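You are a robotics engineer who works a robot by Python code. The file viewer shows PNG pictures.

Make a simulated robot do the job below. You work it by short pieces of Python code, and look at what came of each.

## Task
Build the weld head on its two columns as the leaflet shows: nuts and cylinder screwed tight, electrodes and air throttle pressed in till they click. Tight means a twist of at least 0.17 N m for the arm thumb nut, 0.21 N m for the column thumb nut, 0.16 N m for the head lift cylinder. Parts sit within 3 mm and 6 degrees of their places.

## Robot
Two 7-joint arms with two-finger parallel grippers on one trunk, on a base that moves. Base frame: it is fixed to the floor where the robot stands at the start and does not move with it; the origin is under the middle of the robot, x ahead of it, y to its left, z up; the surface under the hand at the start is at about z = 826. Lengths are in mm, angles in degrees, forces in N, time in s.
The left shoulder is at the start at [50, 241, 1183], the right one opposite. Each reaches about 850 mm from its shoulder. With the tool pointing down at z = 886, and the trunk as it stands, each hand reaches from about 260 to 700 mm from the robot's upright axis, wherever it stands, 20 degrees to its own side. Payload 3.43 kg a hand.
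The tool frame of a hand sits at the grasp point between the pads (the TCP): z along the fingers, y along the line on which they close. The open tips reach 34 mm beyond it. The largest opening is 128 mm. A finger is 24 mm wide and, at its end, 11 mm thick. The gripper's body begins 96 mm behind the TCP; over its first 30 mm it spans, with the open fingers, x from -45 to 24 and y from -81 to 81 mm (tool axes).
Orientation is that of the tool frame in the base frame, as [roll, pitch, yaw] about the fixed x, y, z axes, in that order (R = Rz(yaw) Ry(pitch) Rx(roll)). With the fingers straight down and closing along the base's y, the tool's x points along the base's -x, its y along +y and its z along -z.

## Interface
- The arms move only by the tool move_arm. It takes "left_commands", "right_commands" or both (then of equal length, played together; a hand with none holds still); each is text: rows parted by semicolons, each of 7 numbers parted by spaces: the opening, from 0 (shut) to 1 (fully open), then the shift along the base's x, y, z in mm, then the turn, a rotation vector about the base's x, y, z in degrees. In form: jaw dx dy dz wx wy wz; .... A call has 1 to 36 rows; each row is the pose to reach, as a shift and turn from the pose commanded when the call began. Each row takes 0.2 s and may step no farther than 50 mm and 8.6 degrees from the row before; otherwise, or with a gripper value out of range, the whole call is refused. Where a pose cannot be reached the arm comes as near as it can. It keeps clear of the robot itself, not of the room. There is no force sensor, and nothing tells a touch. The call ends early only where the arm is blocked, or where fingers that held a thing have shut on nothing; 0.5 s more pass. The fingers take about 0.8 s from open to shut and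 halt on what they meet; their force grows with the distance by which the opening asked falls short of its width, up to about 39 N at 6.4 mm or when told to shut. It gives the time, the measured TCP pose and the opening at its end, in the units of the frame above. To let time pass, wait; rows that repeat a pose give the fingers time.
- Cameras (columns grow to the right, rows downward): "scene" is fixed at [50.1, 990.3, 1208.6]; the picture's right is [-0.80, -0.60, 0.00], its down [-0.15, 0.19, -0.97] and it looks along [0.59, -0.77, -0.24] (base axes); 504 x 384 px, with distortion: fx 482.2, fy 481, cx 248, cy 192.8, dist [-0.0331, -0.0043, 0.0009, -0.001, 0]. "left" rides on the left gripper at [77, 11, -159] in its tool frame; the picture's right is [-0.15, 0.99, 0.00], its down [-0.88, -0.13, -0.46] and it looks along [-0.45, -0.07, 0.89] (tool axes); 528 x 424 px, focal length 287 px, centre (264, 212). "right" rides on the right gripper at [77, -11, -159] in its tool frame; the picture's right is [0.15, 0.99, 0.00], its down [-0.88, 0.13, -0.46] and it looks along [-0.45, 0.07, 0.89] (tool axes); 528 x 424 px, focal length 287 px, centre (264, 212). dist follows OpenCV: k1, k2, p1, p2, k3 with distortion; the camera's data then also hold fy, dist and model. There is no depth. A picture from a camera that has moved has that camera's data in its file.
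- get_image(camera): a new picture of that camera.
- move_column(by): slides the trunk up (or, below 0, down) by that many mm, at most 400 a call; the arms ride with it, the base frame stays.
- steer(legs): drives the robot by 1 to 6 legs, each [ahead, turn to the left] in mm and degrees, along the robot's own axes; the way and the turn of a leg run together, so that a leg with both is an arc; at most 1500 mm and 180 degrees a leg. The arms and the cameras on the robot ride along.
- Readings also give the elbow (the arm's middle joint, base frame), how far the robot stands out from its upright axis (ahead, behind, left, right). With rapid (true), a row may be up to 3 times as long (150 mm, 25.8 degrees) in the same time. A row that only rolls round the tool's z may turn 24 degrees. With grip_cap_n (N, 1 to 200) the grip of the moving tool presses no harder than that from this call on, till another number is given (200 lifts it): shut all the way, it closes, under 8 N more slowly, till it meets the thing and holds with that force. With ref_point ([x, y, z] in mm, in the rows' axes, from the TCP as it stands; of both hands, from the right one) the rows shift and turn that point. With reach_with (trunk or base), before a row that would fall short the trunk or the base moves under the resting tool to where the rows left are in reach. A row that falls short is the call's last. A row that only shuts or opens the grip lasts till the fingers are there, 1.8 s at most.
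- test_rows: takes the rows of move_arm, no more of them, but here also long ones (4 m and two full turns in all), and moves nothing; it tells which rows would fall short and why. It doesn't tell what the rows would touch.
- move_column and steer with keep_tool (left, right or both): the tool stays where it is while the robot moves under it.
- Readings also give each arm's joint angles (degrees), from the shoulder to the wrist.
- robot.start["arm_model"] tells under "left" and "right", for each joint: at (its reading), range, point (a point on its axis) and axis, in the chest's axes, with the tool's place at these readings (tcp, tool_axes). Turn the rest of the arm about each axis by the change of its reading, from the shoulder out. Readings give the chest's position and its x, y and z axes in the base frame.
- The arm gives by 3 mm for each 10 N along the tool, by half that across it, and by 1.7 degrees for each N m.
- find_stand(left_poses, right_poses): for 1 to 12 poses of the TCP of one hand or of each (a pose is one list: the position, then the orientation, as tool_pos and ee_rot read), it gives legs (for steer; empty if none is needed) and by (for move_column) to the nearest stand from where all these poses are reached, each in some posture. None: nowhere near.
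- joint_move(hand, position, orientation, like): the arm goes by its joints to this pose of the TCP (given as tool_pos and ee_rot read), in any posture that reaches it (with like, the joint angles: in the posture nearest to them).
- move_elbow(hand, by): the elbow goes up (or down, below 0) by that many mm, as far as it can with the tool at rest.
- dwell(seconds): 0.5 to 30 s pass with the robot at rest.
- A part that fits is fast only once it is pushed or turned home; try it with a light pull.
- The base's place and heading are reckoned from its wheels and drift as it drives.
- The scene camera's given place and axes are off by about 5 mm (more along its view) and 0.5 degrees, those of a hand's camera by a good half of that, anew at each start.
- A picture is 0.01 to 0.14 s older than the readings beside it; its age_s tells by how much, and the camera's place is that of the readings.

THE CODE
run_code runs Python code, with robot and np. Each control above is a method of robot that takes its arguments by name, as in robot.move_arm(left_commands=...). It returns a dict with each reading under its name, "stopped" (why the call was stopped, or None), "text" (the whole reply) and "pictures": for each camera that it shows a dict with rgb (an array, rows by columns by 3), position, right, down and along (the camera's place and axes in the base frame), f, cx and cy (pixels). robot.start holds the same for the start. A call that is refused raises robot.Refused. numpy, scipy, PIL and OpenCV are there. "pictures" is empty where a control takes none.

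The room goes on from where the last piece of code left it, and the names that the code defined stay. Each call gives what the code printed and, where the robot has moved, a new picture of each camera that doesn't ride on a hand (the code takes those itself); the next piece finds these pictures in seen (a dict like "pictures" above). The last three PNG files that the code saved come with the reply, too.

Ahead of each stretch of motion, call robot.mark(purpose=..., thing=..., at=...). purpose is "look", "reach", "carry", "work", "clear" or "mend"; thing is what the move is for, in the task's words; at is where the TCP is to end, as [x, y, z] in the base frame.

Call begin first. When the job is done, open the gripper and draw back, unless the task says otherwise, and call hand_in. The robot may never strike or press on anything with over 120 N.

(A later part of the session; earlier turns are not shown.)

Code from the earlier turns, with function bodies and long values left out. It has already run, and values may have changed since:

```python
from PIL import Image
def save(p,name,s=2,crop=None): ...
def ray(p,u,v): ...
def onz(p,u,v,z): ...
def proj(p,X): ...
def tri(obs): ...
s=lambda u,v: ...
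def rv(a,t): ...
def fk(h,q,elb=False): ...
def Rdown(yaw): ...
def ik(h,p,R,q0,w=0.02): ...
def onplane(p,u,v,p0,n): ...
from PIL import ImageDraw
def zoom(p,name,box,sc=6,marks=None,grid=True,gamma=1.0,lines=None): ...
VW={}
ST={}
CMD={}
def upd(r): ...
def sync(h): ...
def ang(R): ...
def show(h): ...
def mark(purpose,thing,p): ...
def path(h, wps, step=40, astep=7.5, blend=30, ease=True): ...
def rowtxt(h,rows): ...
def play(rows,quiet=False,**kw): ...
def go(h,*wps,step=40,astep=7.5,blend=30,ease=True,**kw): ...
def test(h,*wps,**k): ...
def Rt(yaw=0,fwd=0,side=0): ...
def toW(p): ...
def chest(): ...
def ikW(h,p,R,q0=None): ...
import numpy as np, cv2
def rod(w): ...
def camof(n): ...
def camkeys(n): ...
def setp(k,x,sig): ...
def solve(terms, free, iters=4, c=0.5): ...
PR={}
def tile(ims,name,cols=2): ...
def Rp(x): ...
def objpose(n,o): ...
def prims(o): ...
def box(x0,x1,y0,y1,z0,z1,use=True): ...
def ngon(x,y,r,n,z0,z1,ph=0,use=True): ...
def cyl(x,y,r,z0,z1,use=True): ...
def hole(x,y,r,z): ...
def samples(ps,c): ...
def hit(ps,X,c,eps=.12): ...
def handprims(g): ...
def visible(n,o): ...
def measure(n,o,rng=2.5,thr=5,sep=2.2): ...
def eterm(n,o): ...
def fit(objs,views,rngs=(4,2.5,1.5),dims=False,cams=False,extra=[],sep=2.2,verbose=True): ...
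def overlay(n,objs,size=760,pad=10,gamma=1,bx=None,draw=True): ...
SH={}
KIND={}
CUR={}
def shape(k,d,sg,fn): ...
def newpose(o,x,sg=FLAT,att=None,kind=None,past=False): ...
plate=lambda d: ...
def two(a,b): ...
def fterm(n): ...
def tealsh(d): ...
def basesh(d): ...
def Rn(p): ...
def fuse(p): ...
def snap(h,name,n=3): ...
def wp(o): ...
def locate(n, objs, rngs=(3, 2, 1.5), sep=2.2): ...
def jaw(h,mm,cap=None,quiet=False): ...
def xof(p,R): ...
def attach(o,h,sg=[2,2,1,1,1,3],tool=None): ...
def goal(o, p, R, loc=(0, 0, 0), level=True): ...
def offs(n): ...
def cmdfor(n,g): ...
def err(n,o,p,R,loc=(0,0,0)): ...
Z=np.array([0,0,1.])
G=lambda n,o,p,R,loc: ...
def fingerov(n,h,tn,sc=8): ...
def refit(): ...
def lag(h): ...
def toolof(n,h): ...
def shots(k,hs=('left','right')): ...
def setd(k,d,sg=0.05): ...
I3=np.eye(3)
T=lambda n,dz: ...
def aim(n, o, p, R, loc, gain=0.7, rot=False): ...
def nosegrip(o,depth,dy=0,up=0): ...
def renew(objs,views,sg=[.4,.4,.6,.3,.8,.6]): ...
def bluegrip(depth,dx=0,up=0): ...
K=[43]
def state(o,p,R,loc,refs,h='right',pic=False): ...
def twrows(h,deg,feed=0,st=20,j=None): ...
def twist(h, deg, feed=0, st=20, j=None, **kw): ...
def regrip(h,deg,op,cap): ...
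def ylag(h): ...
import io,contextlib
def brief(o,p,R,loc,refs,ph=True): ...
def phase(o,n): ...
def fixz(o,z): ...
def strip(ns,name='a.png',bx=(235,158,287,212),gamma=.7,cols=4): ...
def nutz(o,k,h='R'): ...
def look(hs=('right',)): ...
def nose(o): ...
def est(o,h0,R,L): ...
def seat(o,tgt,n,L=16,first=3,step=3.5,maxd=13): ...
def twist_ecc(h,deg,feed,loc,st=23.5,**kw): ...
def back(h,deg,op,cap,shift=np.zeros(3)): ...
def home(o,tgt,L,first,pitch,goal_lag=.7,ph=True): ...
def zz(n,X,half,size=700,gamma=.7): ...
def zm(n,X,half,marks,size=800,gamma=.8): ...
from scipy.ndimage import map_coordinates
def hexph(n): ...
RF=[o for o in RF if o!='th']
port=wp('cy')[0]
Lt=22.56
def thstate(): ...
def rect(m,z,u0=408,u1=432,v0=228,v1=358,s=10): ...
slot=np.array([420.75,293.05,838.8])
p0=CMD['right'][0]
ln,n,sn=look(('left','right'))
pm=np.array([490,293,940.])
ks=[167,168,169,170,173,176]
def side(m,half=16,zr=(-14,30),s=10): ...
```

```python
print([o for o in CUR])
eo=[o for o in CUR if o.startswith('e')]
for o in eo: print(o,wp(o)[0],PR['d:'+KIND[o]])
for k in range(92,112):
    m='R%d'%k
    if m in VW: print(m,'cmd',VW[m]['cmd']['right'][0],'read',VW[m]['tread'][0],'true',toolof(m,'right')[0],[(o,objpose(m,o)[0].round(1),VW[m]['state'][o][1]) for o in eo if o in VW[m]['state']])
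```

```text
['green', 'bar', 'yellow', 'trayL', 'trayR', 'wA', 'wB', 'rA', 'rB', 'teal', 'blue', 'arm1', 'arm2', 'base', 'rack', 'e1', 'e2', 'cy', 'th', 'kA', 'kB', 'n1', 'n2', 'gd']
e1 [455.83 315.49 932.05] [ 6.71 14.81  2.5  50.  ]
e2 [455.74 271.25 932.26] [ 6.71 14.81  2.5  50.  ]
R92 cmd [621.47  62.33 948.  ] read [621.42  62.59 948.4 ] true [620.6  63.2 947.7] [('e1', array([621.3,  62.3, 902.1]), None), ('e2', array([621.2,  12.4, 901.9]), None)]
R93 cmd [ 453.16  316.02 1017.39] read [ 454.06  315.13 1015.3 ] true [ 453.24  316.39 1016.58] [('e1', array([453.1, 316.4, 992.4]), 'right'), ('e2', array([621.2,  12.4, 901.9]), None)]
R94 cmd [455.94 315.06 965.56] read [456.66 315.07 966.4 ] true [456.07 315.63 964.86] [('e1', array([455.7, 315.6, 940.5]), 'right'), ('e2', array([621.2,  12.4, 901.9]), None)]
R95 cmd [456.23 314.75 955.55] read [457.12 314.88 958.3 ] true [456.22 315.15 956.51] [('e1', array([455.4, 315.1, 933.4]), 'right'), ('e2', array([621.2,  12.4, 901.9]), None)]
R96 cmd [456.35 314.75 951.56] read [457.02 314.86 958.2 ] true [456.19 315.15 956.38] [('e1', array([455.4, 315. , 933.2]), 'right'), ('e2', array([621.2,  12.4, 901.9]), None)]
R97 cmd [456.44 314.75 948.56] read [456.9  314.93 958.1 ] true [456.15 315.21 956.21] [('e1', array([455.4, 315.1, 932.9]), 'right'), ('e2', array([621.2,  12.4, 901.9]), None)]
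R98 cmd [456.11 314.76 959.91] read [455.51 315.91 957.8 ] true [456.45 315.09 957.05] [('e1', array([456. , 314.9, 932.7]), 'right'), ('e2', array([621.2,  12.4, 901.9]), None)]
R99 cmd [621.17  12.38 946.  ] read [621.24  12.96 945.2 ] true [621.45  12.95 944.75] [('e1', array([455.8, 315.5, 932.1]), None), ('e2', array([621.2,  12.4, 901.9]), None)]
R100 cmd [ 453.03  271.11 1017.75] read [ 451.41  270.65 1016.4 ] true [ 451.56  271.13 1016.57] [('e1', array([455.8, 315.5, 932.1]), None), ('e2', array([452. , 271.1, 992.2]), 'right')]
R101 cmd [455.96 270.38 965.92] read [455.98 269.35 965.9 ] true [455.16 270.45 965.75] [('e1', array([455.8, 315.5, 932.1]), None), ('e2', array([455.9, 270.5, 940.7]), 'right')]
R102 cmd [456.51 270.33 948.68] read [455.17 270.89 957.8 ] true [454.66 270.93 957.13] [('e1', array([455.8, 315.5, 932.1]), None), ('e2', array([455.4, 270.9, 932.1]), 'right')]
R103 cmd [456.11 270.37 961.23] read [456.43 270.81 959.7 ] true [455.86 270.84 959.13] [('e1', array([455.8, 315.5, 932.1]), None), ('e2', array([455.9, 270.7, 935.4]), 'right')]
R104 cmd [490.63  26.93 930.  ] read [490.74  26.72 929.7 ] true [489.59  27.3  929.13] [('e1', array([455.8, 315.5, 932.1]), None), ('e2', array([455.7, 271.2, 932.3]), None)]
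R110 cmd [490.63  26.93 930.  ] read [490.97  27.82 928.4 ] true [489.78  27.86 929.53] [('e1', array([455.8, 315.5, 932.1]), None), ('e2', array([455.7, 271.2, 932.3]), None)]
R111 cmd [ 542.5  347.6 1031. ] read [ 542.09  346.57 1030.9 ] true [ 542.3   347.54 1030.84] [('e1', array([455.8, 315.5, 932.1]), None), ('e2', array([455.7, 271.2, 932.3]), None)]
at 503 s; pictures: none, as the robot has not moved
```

```python
def side2(m,P,marks,half=14,zr=(-60,24),s=7,g=.7):
    c=camof(m);d=P-c['position'];h=np.cross(d,Z);h/=np.linalg.norm(h)
    Zs,Hs=np.meshgrid(np.arange(zr[1],zr[0],-1/s),np.arange(-half,half,1/s),indexing='ij')
    uv=proj(c,P+Hs.reshape(-1,1)*h+Zs.reshape(-1,1)*Z)
    a=np.stack([map_coordinates(c['rgb'][...,k].astype(float),[uv[:,1],uv[:,0]],order=3).reshape(Zs.shape) for k in range(3)],-1)
    im=Image.fromarray((255*np.clip(a/255,0,1)**g).astype(np.uint8));dr=ImageDraw.Draw(im)
    for z in marks:
        y=(zr[1]-z)*s;dr.line([0,y,30,y],fill=(255,0,255));dr.line([2*half*s-30,y,2*half*s,y],fill=(255,0,255))
    dr.text((4,4),m,fill=(255,0,0));return im
P1=np.array([455.83,315.3,917.]);P2=np.array([455.74,271.1,917.])
tile([side2(m,P1,(0,15,-50)) for m in ('S94','S95','S97','S98','S99','S110','S162','S176')]+[side2(m,P2,(0,15,-50)) for m in ('S99','S101','S102','S103','S104','S110','S162','S176')],'a.png',8)
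tile([zoom(camof('R173'),None,(190,210,320,300),9,gamma=.6),zoom(camof('R176'),None,(430,165,528,235),11,gamma=.6)],'b.png',1)
```

```text
at 503 s; pictures: a.png, b.png
```

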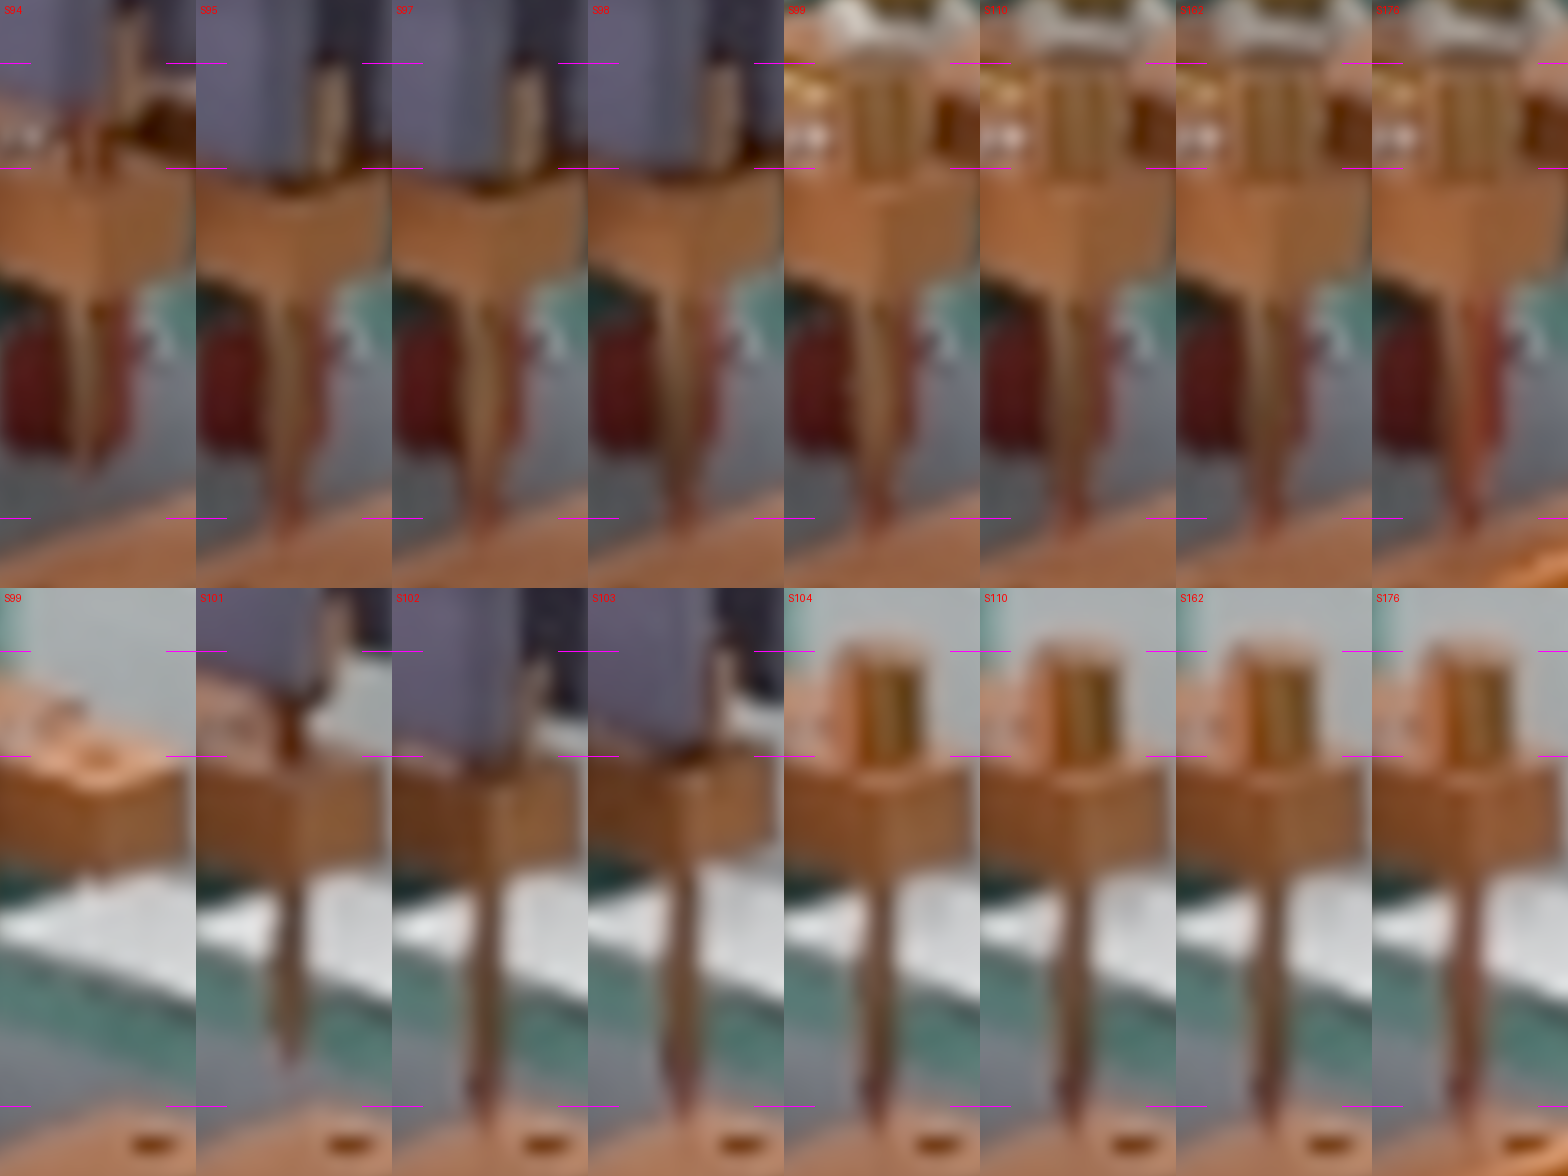

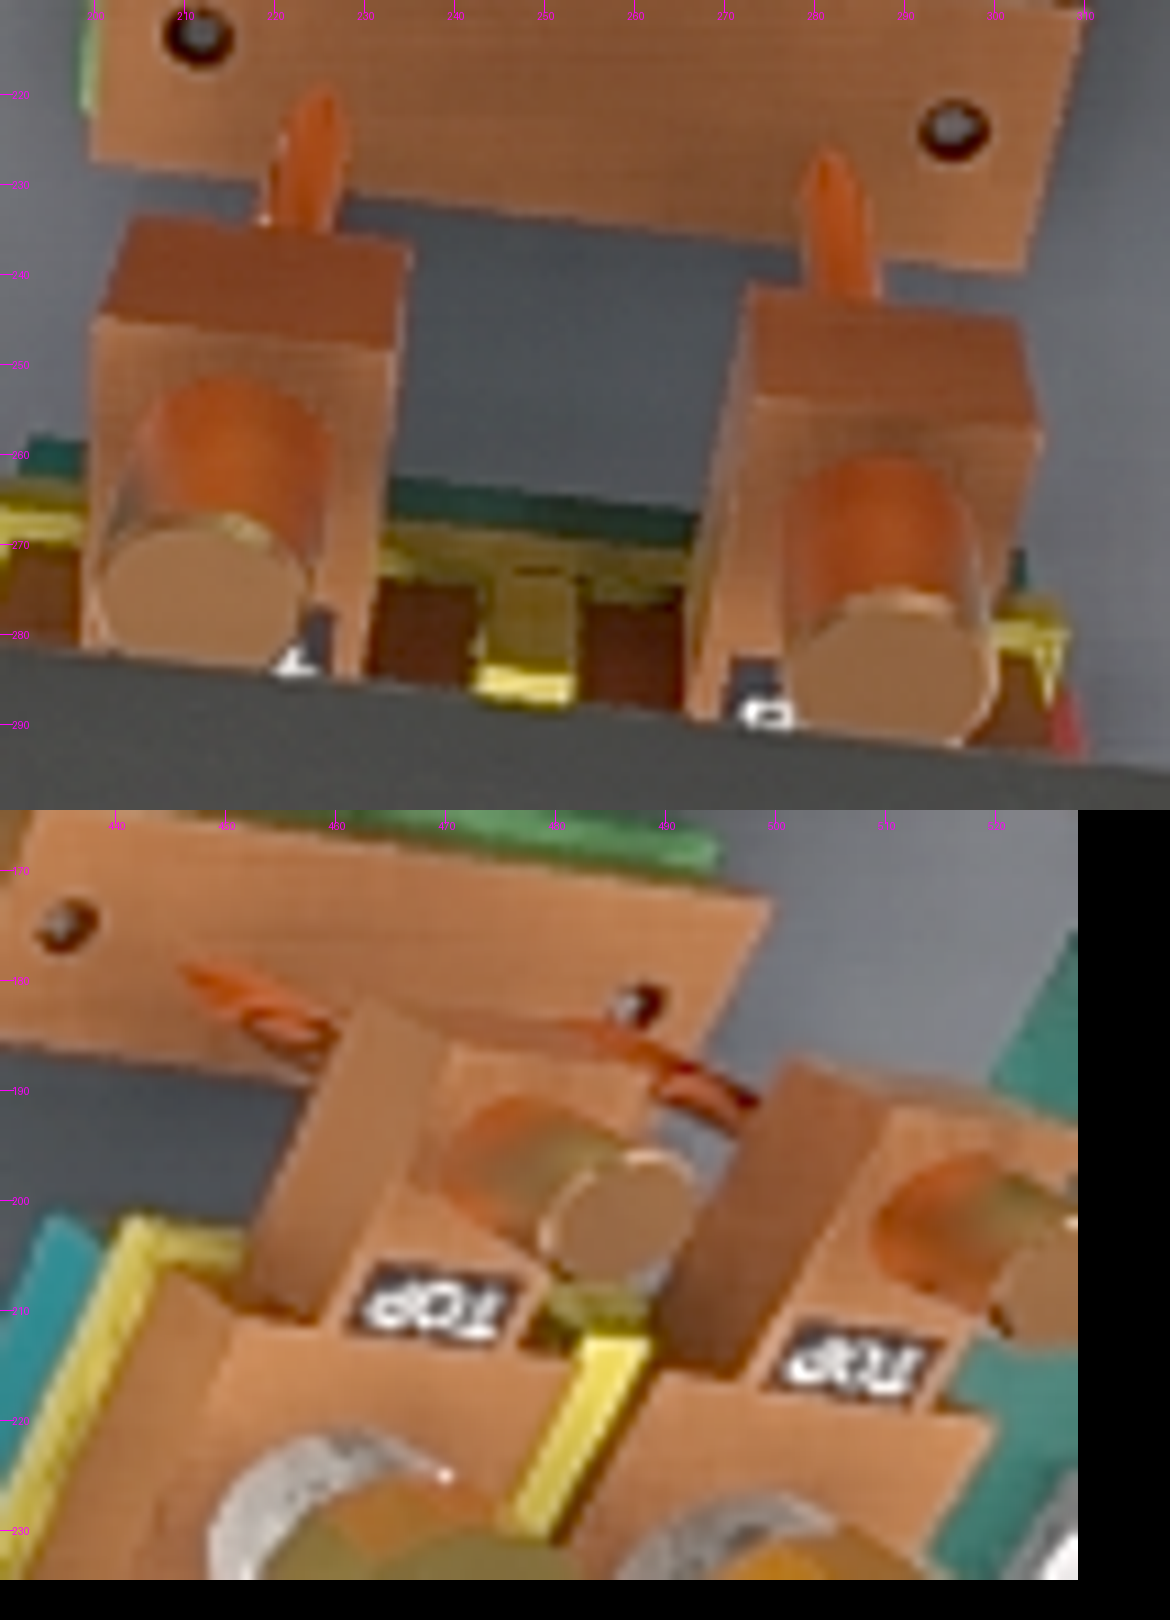

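```python
print(SH[KIND['arm1']](PR['d:'+KIND['arm1']]),wp('arm1')[0],wp('arm2')[0],SH[KIND['e1']](PR['d:'+KIND['e1']]))
vs=['R173','R176','R143','R145','R148','R111','R121','R130','L176','S176']
vs=[m for m in vs if m in VW]
for o in ('e1','e2'):
    newpose(o,PR[CUR[o][0]].copy(),[1,1,3,0,0,0])
    for m in vs: VW[m]['state'][o]=CUR[o]
    fit(o,vs,(2,1.5))
def tipprof(m,P):
    c=camof(m);zs=np.arange(-44,-58,-.5);uv=proj(c,P+zs[:,None]*Z);g=c['rgb'].astype(float).sum(2)
    return map_coordinates(g,[uv[:,1],uv[:,0]],order=1)
for m in ('S102','S103','S104','S110','S162','S170'): print(m,tipprof(m,P2)[::2].round())
tile([overlay('R173',['e1','e2','arm1','arm2'],1100,bx=(190,210,320,300),gamma=.6),overlay('R176',['e1','e2','arm1','arm2'],1100,bx=(430,165,528,235),gamma=.6)],'b.png',1)
```

```text
[('prism', array([[-22.57, -18.01],
       [ 20.6 , -18.01],
       [ 20.6 ,  18.01],
       [-22.57,  18.01]]), np.float64(-13.9677471034832), 0, True), ('prism', array([[-51.39, -10.05],
       [-22.57, -10.05],
       [-22.57,  10.05],
       [-51.39,  10.05]]), np.float64(-13.9677471034832), np.float64(0.0), True), ('hole', array([0.  , 0.  , 3.08]), 0, 0, True), ('hole', array([-41.87,   0.  ,   3.33]), np.float64(0.0), np.float64(0.0), True)] [497.77 271.14 917.64] [498.07 314.59 917.79] [('cyl', array([0.  , 0.  , 6.71]), np.float64(-14.811277848147897), 0, True), ('cyl', array([0. , 0. , 2.5]), np.float64(-64.8112778481479), np.float64(-14.811277848147897), 's')]
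R173/e1:21,0.37 R176/e1:32,0.29 R143/e1:37,0.70 R145/e1:32,0.63 R148/e1:41,0.75 R111/e1:30,0.67 R121/e1:37,0.76 R130/e1:35,0.35 L176/e1:52,0.61 S176/e1:55,0.50
  o:e1_188 [456.09 315.33 931.86   0.16  -2.43   0.  ] sd [0.05 0.06 0.1  0.   0.   0.  ]
R173/e2:24,0.55 R176/e2:43,0.52 R143/e2:31,0.92 R145/e2:29,0.61 R148/e2:40,0.67 R111/e2:24,0.48 R121/e2:36,0.64 R130/e2:41,0.71 L176/e2:41,0.53 S176/e2:55,0.44
  o:e2_189 [456.07 271.02 931.75  -0.46  -1.19  -0.  ] sd [0.05 0.05 0.11 0.   0.   0.  ]
S102 [140. 143. 144. 145. 158. 171. 188. 207. 226. 245. 259. 266. 272. 271.]
S103 [140. 144. 154. 163. 174. 186. 207. 230. 252. 274. 287. 284. 282. 281.]
S104 [125. 127. 130. 133. 145. 157. 173. 190. 210. 232. 250. 262. 272. 271.]
S110 [123. 125. 128. 131. 142. 152. 169. 187. 207. 229. 247. 258. 267. 269.]
S162 [126. 129. 133. 136. 145. 154. 171. 189. 209. 231. 248. 260. 271. 272.]
S170 [128. 130. 133. 136. 147. 157. 174. 192. 211. 231. 248. 259. 270. 272.]
at 503 s; pictures: b.png
```

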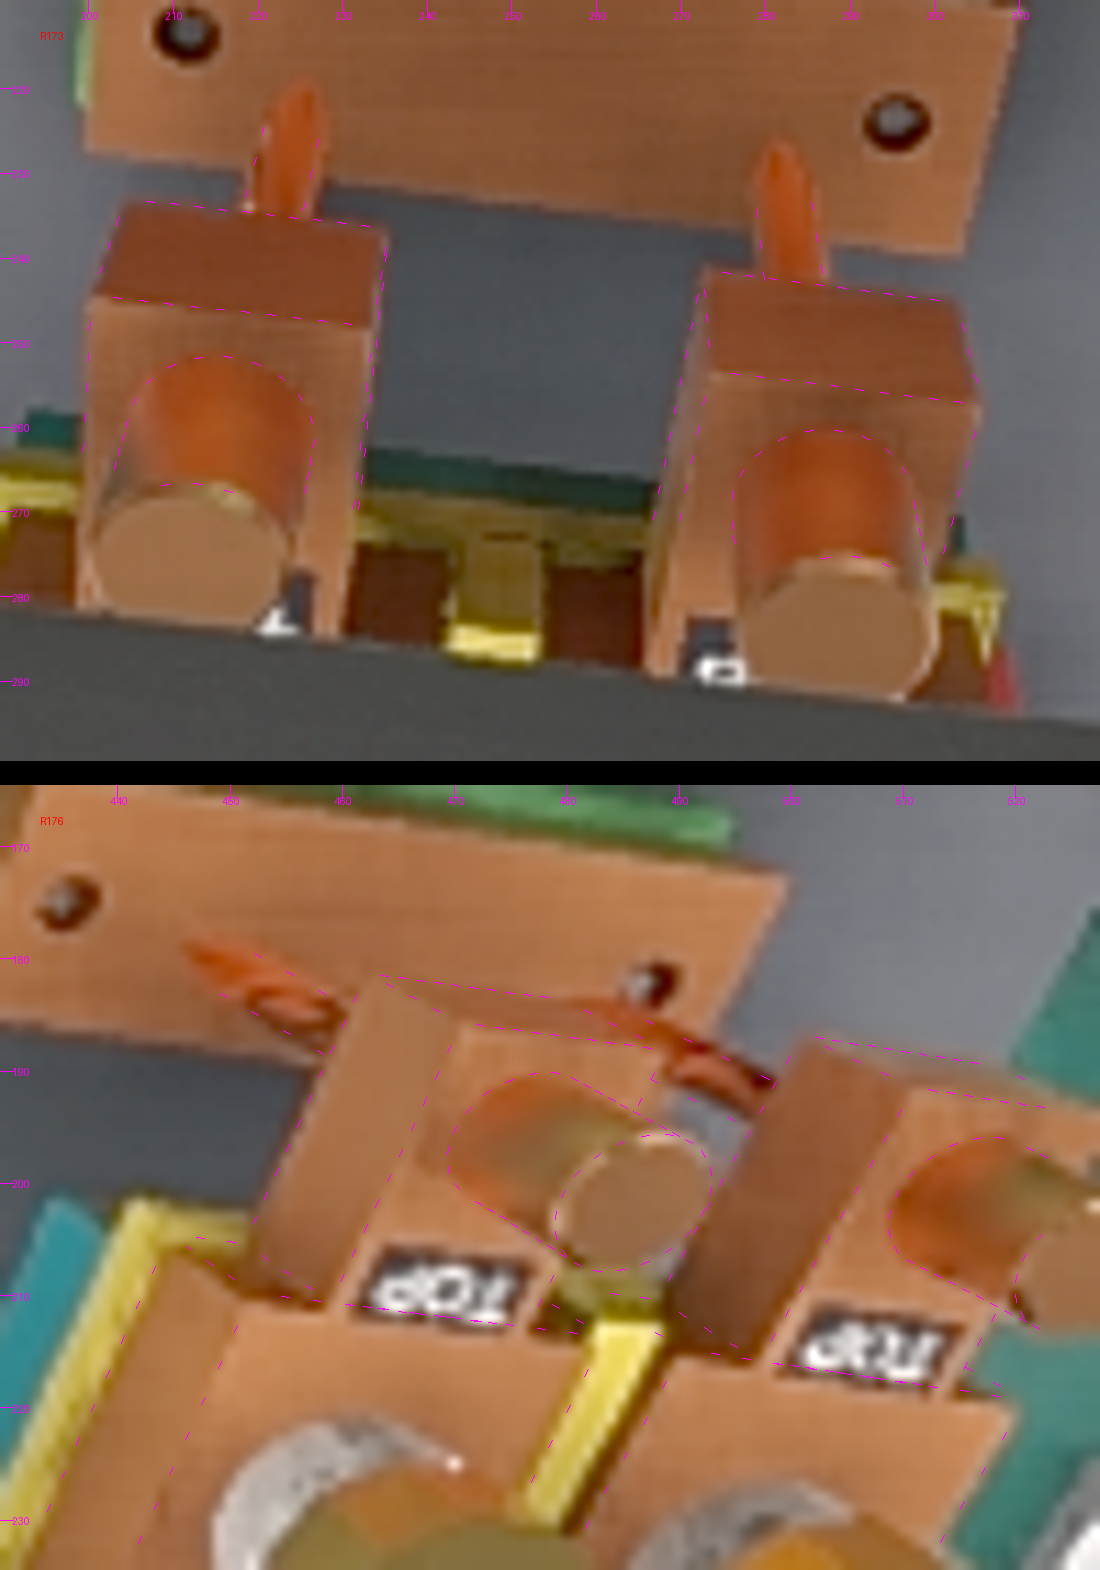

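```python
SH['thr']=lambda d:[cyl(0,0,d[0],-d[1],0,'ts'),cyl(0,0,d[2],-d[1]-d[3],-d[1],'bs')]
wps=[([505,170,1118],Rt(-45),60),([543.0,291.9,1120],Rt(-75),28),([543.0,291.9,1104],None,28)]
test('right',*wps)
mark('mend','air throttle',[port[0],port[1],1079])
go('right',*wps,step=40,astep=7.8,blend=16)
ln,n,sn=look(('left','right'));locate(n,RF);locate(ln,RF)
newpose('th',[port[0],port[1],1062.5,0,0,0],[.2,.2,2,0,0,0])
for m in (n,ln,sn): VW[m]['state']['th']=CUR['th']
fit('th',[n],(2,1.5))
print(toolof(n,'right')[0]-wp('th')[0])
tile([overlay(n,['cy','th'],700,gamma=.6)],'a.png',1)
```

```text
every row is in reach
right t 505.6 pos [ 543.8   291.65 1103.9 ] ang [-75.1    0.15   0.17] gap 77.4 meas-cmd [ 0.8  -0.25 -0.1 ] [ 0.17  0.15 -0.1 ] q [114.   7. -98.  72. -65.  93. -41.] chest z 1189.5 stop None
R177 view corr [ 0.15  0.95  0.35 -0.04  0.01 -0.03] sd [0.13 0.13 0.21 0.03 0.04 0.04] [(54, 0.28), (7, 0.32), (9, 0.2), (28, 0.29), (26, 0.25), (10, 0.25), (11, 0.17), (80, 0.39), (72, 0.17), (44, 0.48), (44, 0.65)]
   true-cmd [0.08 0.42 0.2 ] [ 0.11  0.21 -0.19] read-true [ 0.72 -0.67 -0.3 ] pic-true [-1.02 -1.24 -0.4 ]
L177 view corr [-0.32  0.19 -0.47  0.08 -0.02  0.02] sd [0.19 0.22 0.21 0.03 0.04 0.03] [(80, 0.46), (12, 0.11), (29, 0.14), (24, 0.26), (59, 0.33), (40, 0.43), (21, 0.34), (58, 0.41), (42, 0.42), (74, 0.35), (40, 0.45), (62, 0.45)]
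   true-cmd [ 0.23  1.   -0.24] [ 0.21 -0.08 -0.2 ] read-true [ 0.43 -0.07  1.44] pic-true [ 0.22 -0.32 -0.51]
R177/th:50,0.54
  o:th_190 [ 543.26  292.37 1062.28    0.      0.      0.  ] sd [0.1  0.18 0.63 0.   0.   0.  ]
[-0.18 -0.05 41.92]
at 507 s; pictures: scene, a.png
```

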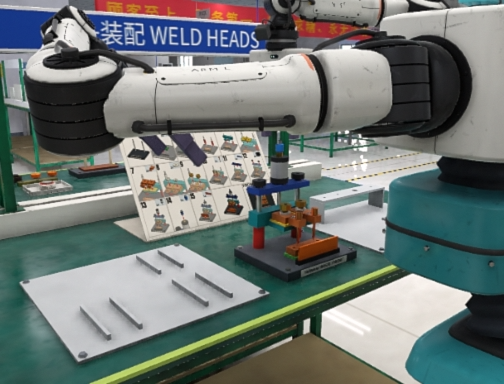

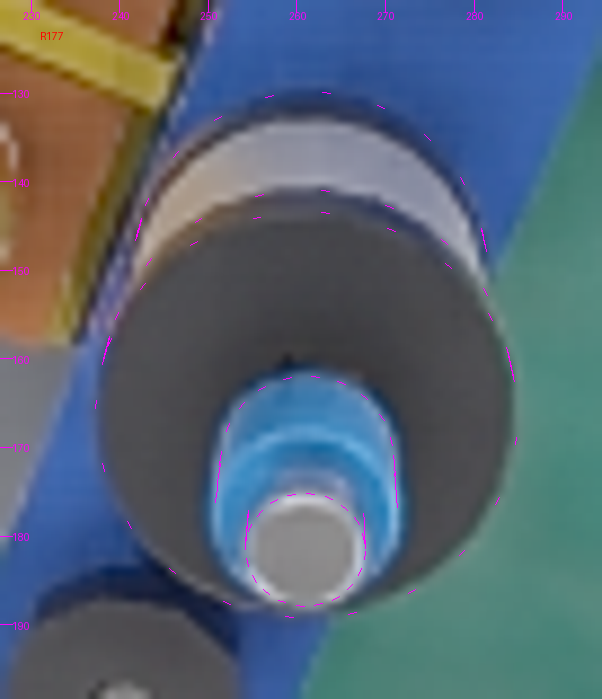

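```python
pt=wp('th')[0];d,D=offs(n)
go('right',(np.array([port[0],port[1],1079.0])-d*[.7,.7,1],None,24),step=16)
ln,n,sn=look(('left','right'));locate(n,RF);locate(ln,RF);nb=n
fit('th',[n,'R177',ln,sn,'L176','S176'],(2,1.5));print(toolof(n,'right')[0]-wp('th')[0])
tile([side(m,22) for m in ('L176',ln,'S176',sn)]+[overlay(n,['cy','th'],440,gamma=.6)],'a.png',5)
```

```text
right t 508.9 pos [ 544.97  291.12 1079.9 ] ang [-75.3    0.32   0.02] gap 26.2 meas-cmd [ 1.88 -0.78  1.1 ] [ 0.02  0.32 -0.3 ] q [112.   7. -99.  74. -67.  91. -40.] chest z 1189.5 stop None
R178 view corr [ 0.07  0.41 -0.63 -0.04 -0.03  0.04] sd [0.14 0.12 0.22 0.04 0.04 0.04] [(53, 0.35), (5, 0.31), (10, 0.07), (28, 0.21), (23, 0.22), (10, 0.13), (75, 0.28), (72, 0.26), (33, 0.43), (35, 1.26)]
   true-cmd [ 0.76 -0.14  0.23] [ 0.06  0.27 -0.21] read-true [ 1.12 -0.64  0.87] pic-true [-1.25 -0.19  0.4 ]
L178 view corr [-0.42  0.17 -0.4   0.09 -0.02 -0.01] sd [0.2  0.22 0.22 0.03 0.04 0.03] [(80, 0.5), (12, 0.06), (29, 0.22), (24, 0.28), (59, 0.35), (40, 0.49), (21, 0.33), (56, 0.41), (42, 0.44), (76, 0.37), (40, 0.54), (62, 0.48)]
   true-cmd [ 0.17  1.04 -0.24] [ 0.23 -0.07 -0.18] read-true [0.56 0.01 1.34] pic-true [ 0.29 -0.36 -0.54]
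R178/th:45,0.55 R177/th:50,0.43 L178/th:15,0.44 S178/th:25,0.35 L176/th:19,0.51 S176/th:31,0.61
  o:th_183 [ 543.53  292.22 1062.61    0.      0.      0.  ] sd [0.32 0.44 0.23 0.   0.   0.  ]
  o:th_190 [ 543.19  292.72 1063.14    0.      0.      0.  ] sd [0.07 0.1  0.22 0.   0.   0.  ]
[ 0.66 -0.96 15.9 ]
at 509 s; pictures: scene
```

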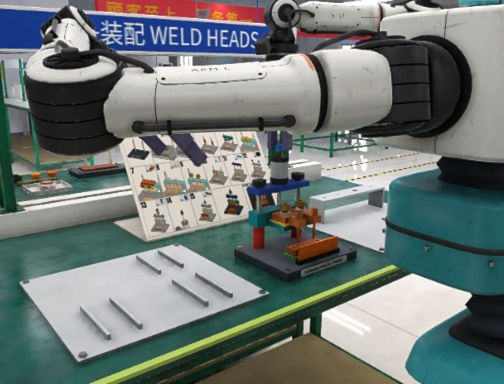

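```python
jaw('right',0,37)
n,sn=look();locate(n,RF)
PR[CUR['th'][0]][:3]=[543.2,292.45,1063.0]
attach('th','right',[.5,.5,.3,.5,1,0],tool=toolof(n,'right'))
for m in (n,sn): VW[m]['state']['th']=CUR['th']
fit('th',[n],(2,1.5));ng=n
go('right',(CMD['right'][0]+3*Z,None),step=3)
def thstate():
    ln,n,sn=look(('left','right'))
    with contextlib.redirect_stdout(io.StringIO()):
        locate(n,RF);locate(ln,RF)
    e=err(n,'th',port,I3,(0,0,-Lt));print(n,'lag',offs(n)[0],'read z',ST['right'][0][2],'gap',ST['rightg'])
    tile([side(ln,22),side(sn,22),overlay(n,['cy','th'],440,gamma=.6,bx=(230,145,292,207))],'a.png',3)
    return ln,n,sn,e
ln,n,sn,e=thstate()
```

```text
right t 509.6 pos [ 544.99  291.03 1079.8 ] ang [-75.3    0.29  -0.08] gap 14.7 meas-cmd [ 1.91 -0.88  1.  ] [-0.08  0.29 -0.3 ] q [112.   7. -99.  74. -67.  91. -40.] chest z 1189.5 stop None
R179 view corr [ 0.07  0.34 -0.46  0.02 -0.01 -0.01] sd [0.14 0.12 0.22 0.04 0.04 0.04] [(54, 0.31), (5, 0.15), (9, 0.12), (28, 0.36), (23, 0.19), (11, 0.12), (74, 0.24), (72, 0.19), (34, 0.37), (33, 1.44)]
   true-cmd [ 0.77 -0.29  0.32] [ 0.06  0.29 -0.26] read-true [ 1.13 -0.58  0.68] pic-true [-1.27 -0.1   0.23]
th in hand [ -0.94  -0.35 -16.12  -0.06  -0.29  75.26]
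R179/th:31,0.72
  o:th_191 [ -0.98  -0.5  -16.12   0.18  -0.25  75.26] sd [0.17 0.14 0.29 0.42 0.74 0.  ]
right t 510.5 pos [ 543.27  290.89 1081.8 ] ang [-75.3    0.29  -0.08] gap 14.7 meas-cmd [ 0.18 -1.01 -0.  ] [-0.08  0.29 -0.3 ] q [113.   7. -99.  74. -67.  91. -40.] chest z 1189.5 stop None
   th minus target [-0.31  0.46  4.43] [ 0.19 -0.02 -0.  ]
R180 lag [ 0.54 -0.15 -0.1 ] read z 1081.8 gap 14.7
at 511 s; pictures: scene, a.png
```

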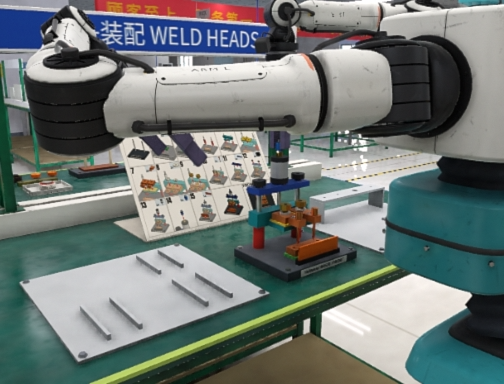

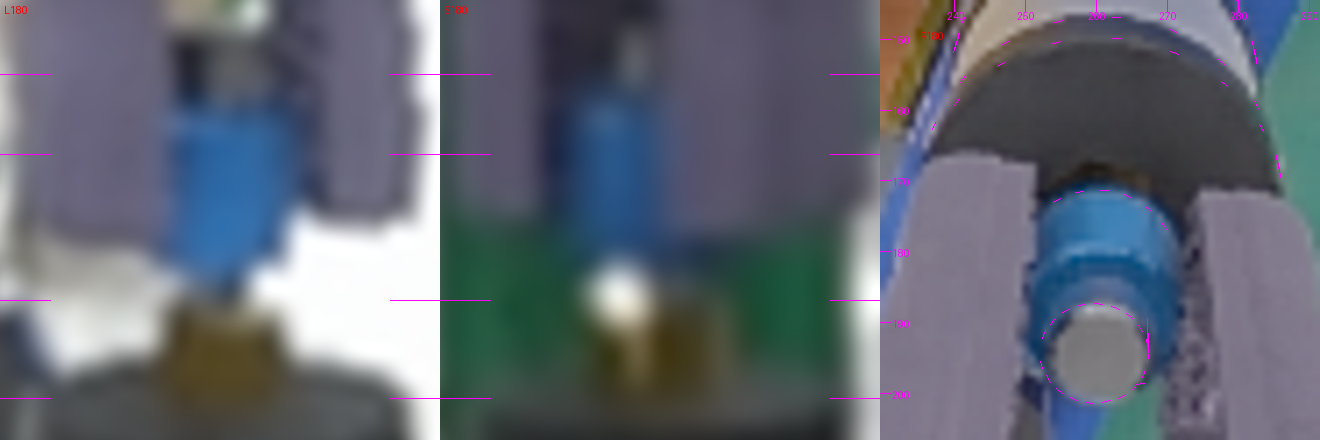

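```python
go('right',(CMD['right'][0]+11*Z,None),step=7)
ln,n,sn,e=thstate()
k=CUR['th'][0];print(PR[k]);fit('th',[n,ln,sn],(2,1.5));e=err(n,'th',port,I3,(0,0,-Lt-9))
```

```text
right t 511.6 pos [ 543.49  290.43 1093.7 ] ang [-75.3    0.32   0.02] gap 14.7 meas-cmd [ 0.41 -1.47  0.9 ] [ 0.02  0.32 -0.3 ] q [113.   7. -98.  73. -66.  92. -40.] chest z 1189.5 stop None
   th minus target [-0.5   0.49 15.71] [ 0.27 -0.01  0.02]
R181 lag [ 0.36 -0.17  0.18] read z 1093.7 gap 14.7
[ -0.98  -0.5  -16.12   0.18  -0.25  75.26]
R181/th:31,0.64 L181/th:10,0.81 S181/th:24,0.50
  o:th_191 [ -0.89  -0.58 -16.12   0.14  -0.35  75.26] sd [0.15 0.12 0.21 0.43 0.73 0.  ]
   th minus target [-0.5   0.4   6.71] [ 0.23 -0.1   0.02]
at 512 s; pictures: scene, a.png
```

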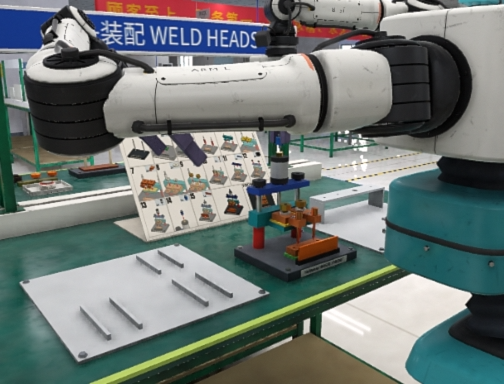

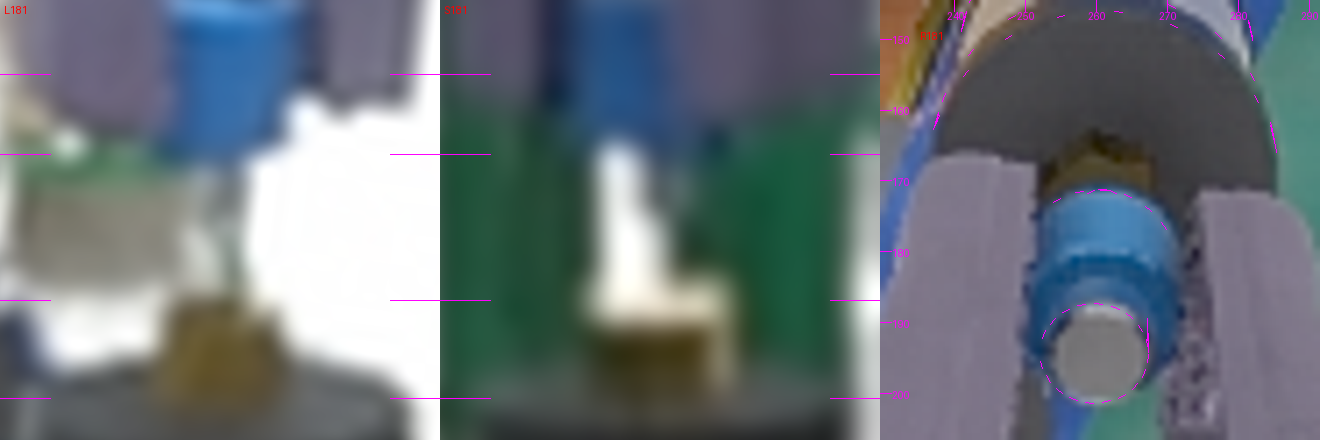

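```python
c0=CMD['right'][0]+[.3,-.2,0]
go('right',(c0-4*Z,None),(c0-12*Z,None),step=4,blend=.5)
ln,n,sn,e=thstate()
if offs(n)[0][2]<1.3:
    mark('work','air throttle',[port[0],port[1],1077])
    go('right',(CMD['right'][0]-(e[2]+8.2)*Z,None),step=3)
    ln,n,sn,e=thstate();kpress=K[0]
```

```text
right t 512.9 pos [ 544.02  291.6  1081.6 ] ang [-75.2    0.41  -0.01] gap 14.7 meas-cmd [ 0.63 -0.1   0.8 ] [-0.01  0.41 -0.2 ] q [ 113.    7. -100.   74.  -66.   90.  -40.] chest z 1189.2 stop None
   th minus target [-0.15  0.38  3.69] [0.09 0.06 0.06]
R182 lag [0.54 0.14 0.17] read z 1081.6 gap 14.7
right t 514.3 pos [ 544.02  290.77 1077.7 ] ang [-75.2   0.   -0. ] gap 14.7 meas-cmd [ 0.64 -0.93  8.79] [-0.   0.  -0.2] q [ 113.    7. -100.   74.  -66.   90.  -40.] chest z 1189.8 stop None
   th minus target [-0.51  0.09  0.25] [ 0.17 -0.34 -0.01]
R183 lag [-0.1  -0.21  8.62] read z 1077.7 gap 14.7
at 514 s; pictures: scene, a.png
```

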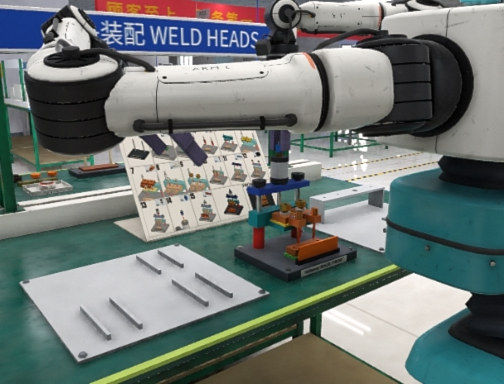

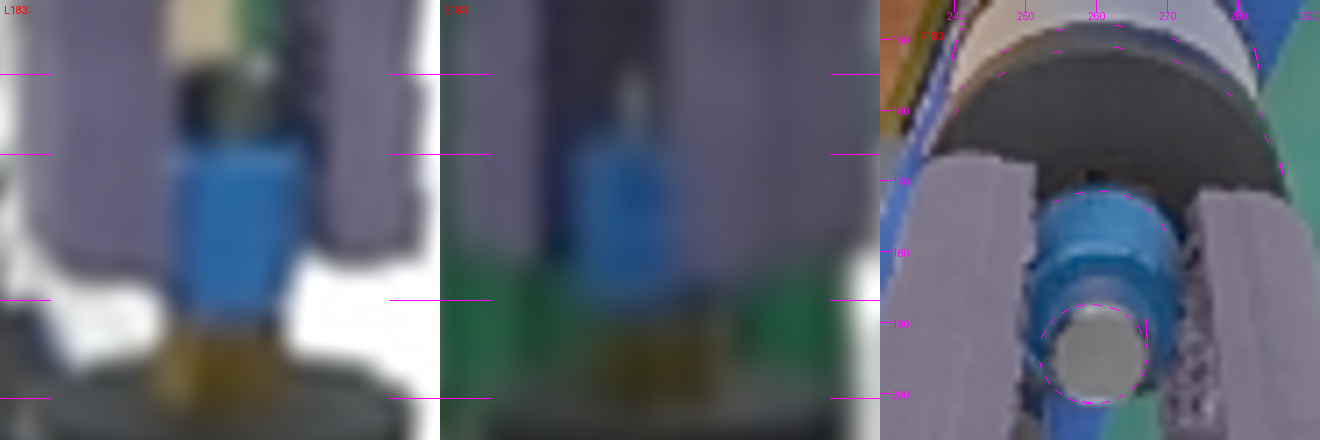

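```python
import time
zhome=CMD['right'][0][2]+offs(n)[0][2]
c=CMD['right'][0]
go('right',([c[0],c[1],zhome+1.7],None),step=4)
ln,n,sn,e=thstate()
time.sleep(2)
ln,n,sn,e=thstate()
```

```text
right t 515.4 pos [ 544.12  290.8  1077.8 ] ang [-75.2    0.22   0.05] gap 14.7 meas-cmd [ 0.73 -0.9  -1.43] [ 0.05  0.22 -0.2 ] q [ 113.    7. -100.   74.  -66.   90.  -40.] chest z 1188.6 stop None
   th minus target [-0.45  0.11  0.31] [ 0.11 -0.14  0.09]
R184 lag [ 0.1  -0.15 -1.64] read z 1077.8 gap 14.7
   th minus target [-0.49  0.12  0.3 ] [ 0.11 -0.15  0.08]
R185 lag [ 0.06 -0.14 -1.66] read z 1077.8 gap 14.7
at 515 s; pictures: scene, a.png
```

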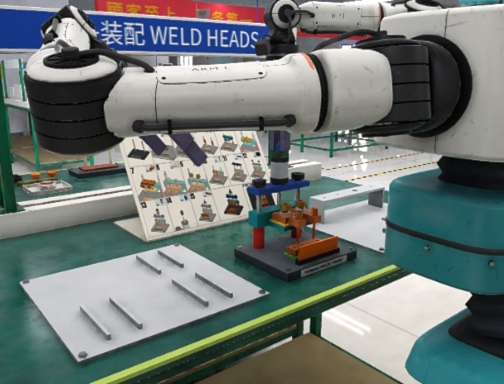

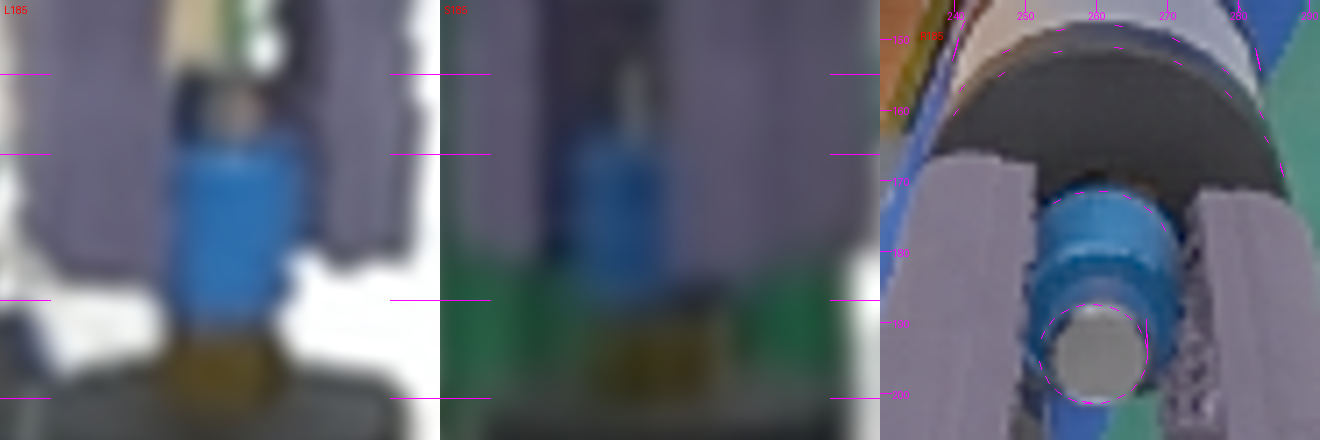

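```python
r=robot.dwell(seconds=1.5);upd(r)
ln,n,sn,e=thstate()
```

```text
th minus target [-0.53  0.11  0.32] [ 0.11 -0.16  0.08]
R186 lag [ 0.   -0.15 -1.64] read z 1077.8 gap 14.7
at 517 s; pictures: scene, a.png
```

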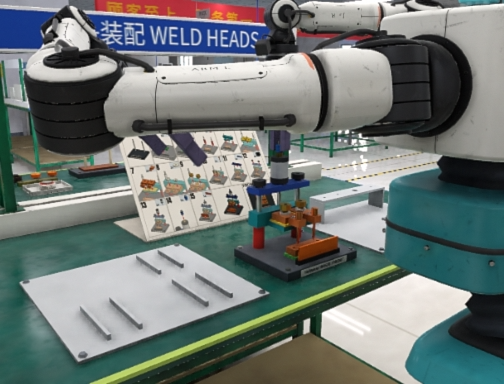

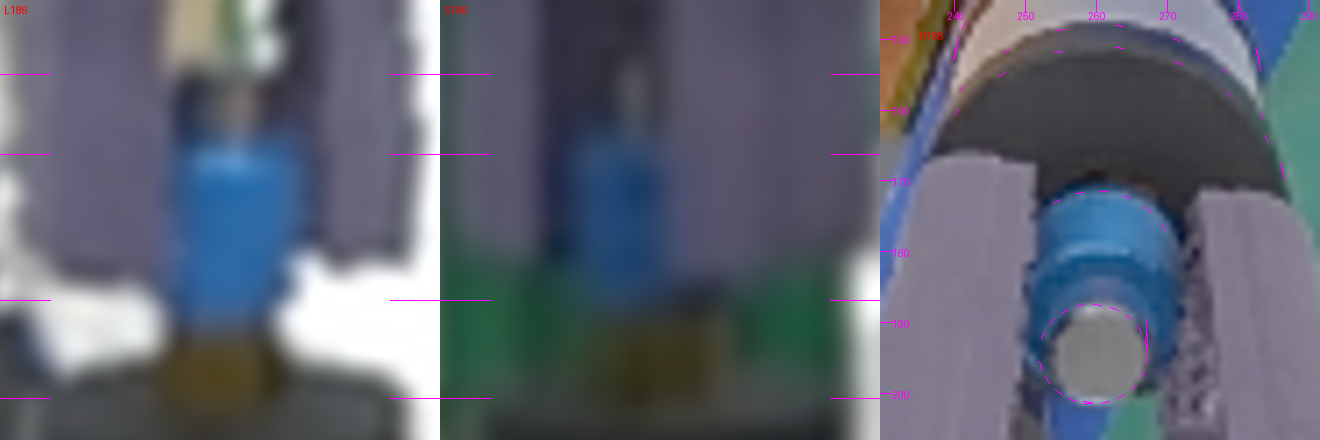

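```python
c=CMD['right'][0]
go('right',([c[0],c[1],zhome-.8],None),step=3,quiet=True)
mark('clear','air throttle',[470,90,1100])
jaw('right',34,quiet=True)
newpose('th',[port[0],port[1],1061.5,0,0,0],[.3,.3,2,0,0,0])
ln,n,sn=look(('left','right'))
with contextlib.redirect_stdout(io.StringIO()): locate(n,RF);locate(ln,RF)
fit('th',[n,ln,sn],(2,1.5))
tile([side(m,16) for m in ('L178',ln,'S178',sn)],'a.png',4)
```

```text
R187/th:44,0.37 L187/th:20,0.34 S187/th:36,0.44
  o:th_192 [ 542.86  292.52 1062.01    0.      0.      0.  ] sd [0.08 0.12 0.19 0.   0.   0.  ]
at 518 s; pictures: scene, a.png
```

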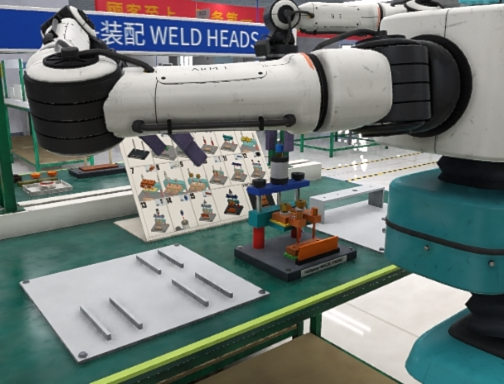

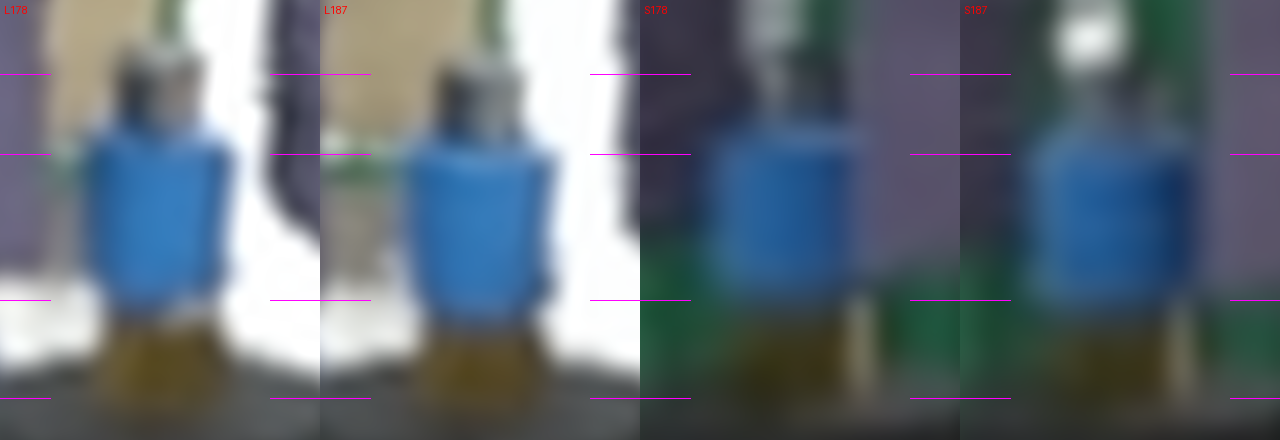

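```python
c=CMD['right'][0]
go('right',([c[0],c[1],1122],None,40),([470,90,1105],None,100),step=40,blend=14)
ln,n,sn=look(('left','right'))
with contextlib.redirect_stdout(io.StringIO()): locate(n,RF);locate(ln,RF)
newpose('th',[port[0],port[1],1061.5,0,0,0],[.5,.5,1,0,0,0])
for m in (n,ln,sn): VW[m]['state']['th']=CUR['th']
fit('th',[ln,sn],(2,1.5))
tile([side(m,16) for m in ('L176','L183',ln,'S176',sn)],'a.png',5)
tile([zz(sn,pm,78,700,.8),zz(ln,pm,95,700,.8)],'b.png');save(VW[n],'c.png',2)
for m in ('S95','S97','S98','S99','S110','S162'): print(m,tipprof(m,P1)[::2].round())
```

```text
right t 520.6 pos [ 470.19   90.61 1106.5 ] ang [-74.9    0.1   -0.03] gap 100.9 meas-cmd [0.19 0.61 1.5 ] [-0.03  0.1   0.1 ] q [120.  46. -99. 108. -66.  96. -43.] chest z 1188.4 stop None
L188/th:20,0.28 S188/th:31,0.41
  o:th_193 [ 543.36  292.4  1061.91    0.      0.      0.  ] sd [0.29 0.44 0.2  0.   0.   0.  ]
S95 [124. 124. 124. 122. 120. 128. 137. 156. 178. 194. 206. 212. 207. 205.]
S97 [140. 135. 131. 128. 125. 131. 138. 154. 174. 189. 199. 205. 202. 202.]
S98 [108. 113. 118. 119. 120. 129. 139. 155. 173. 189. 202. 210. 209. 209.]
S99 [131. 127. 123. 120. 117. 126. 137. 157. 180. 197. 209. 216. 214. 214.]
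S110 [120. 120. 121. 119. 117. 128. 141. 161. 184. 201. 215. 222. 219. 218.]
S162 [118. 121. 125. 123. 122. 132. 144. 163. 185. 202. 216. 223. 220. 219.]
at 521 s; pictures: scene, a.png, b.png, c.png
```

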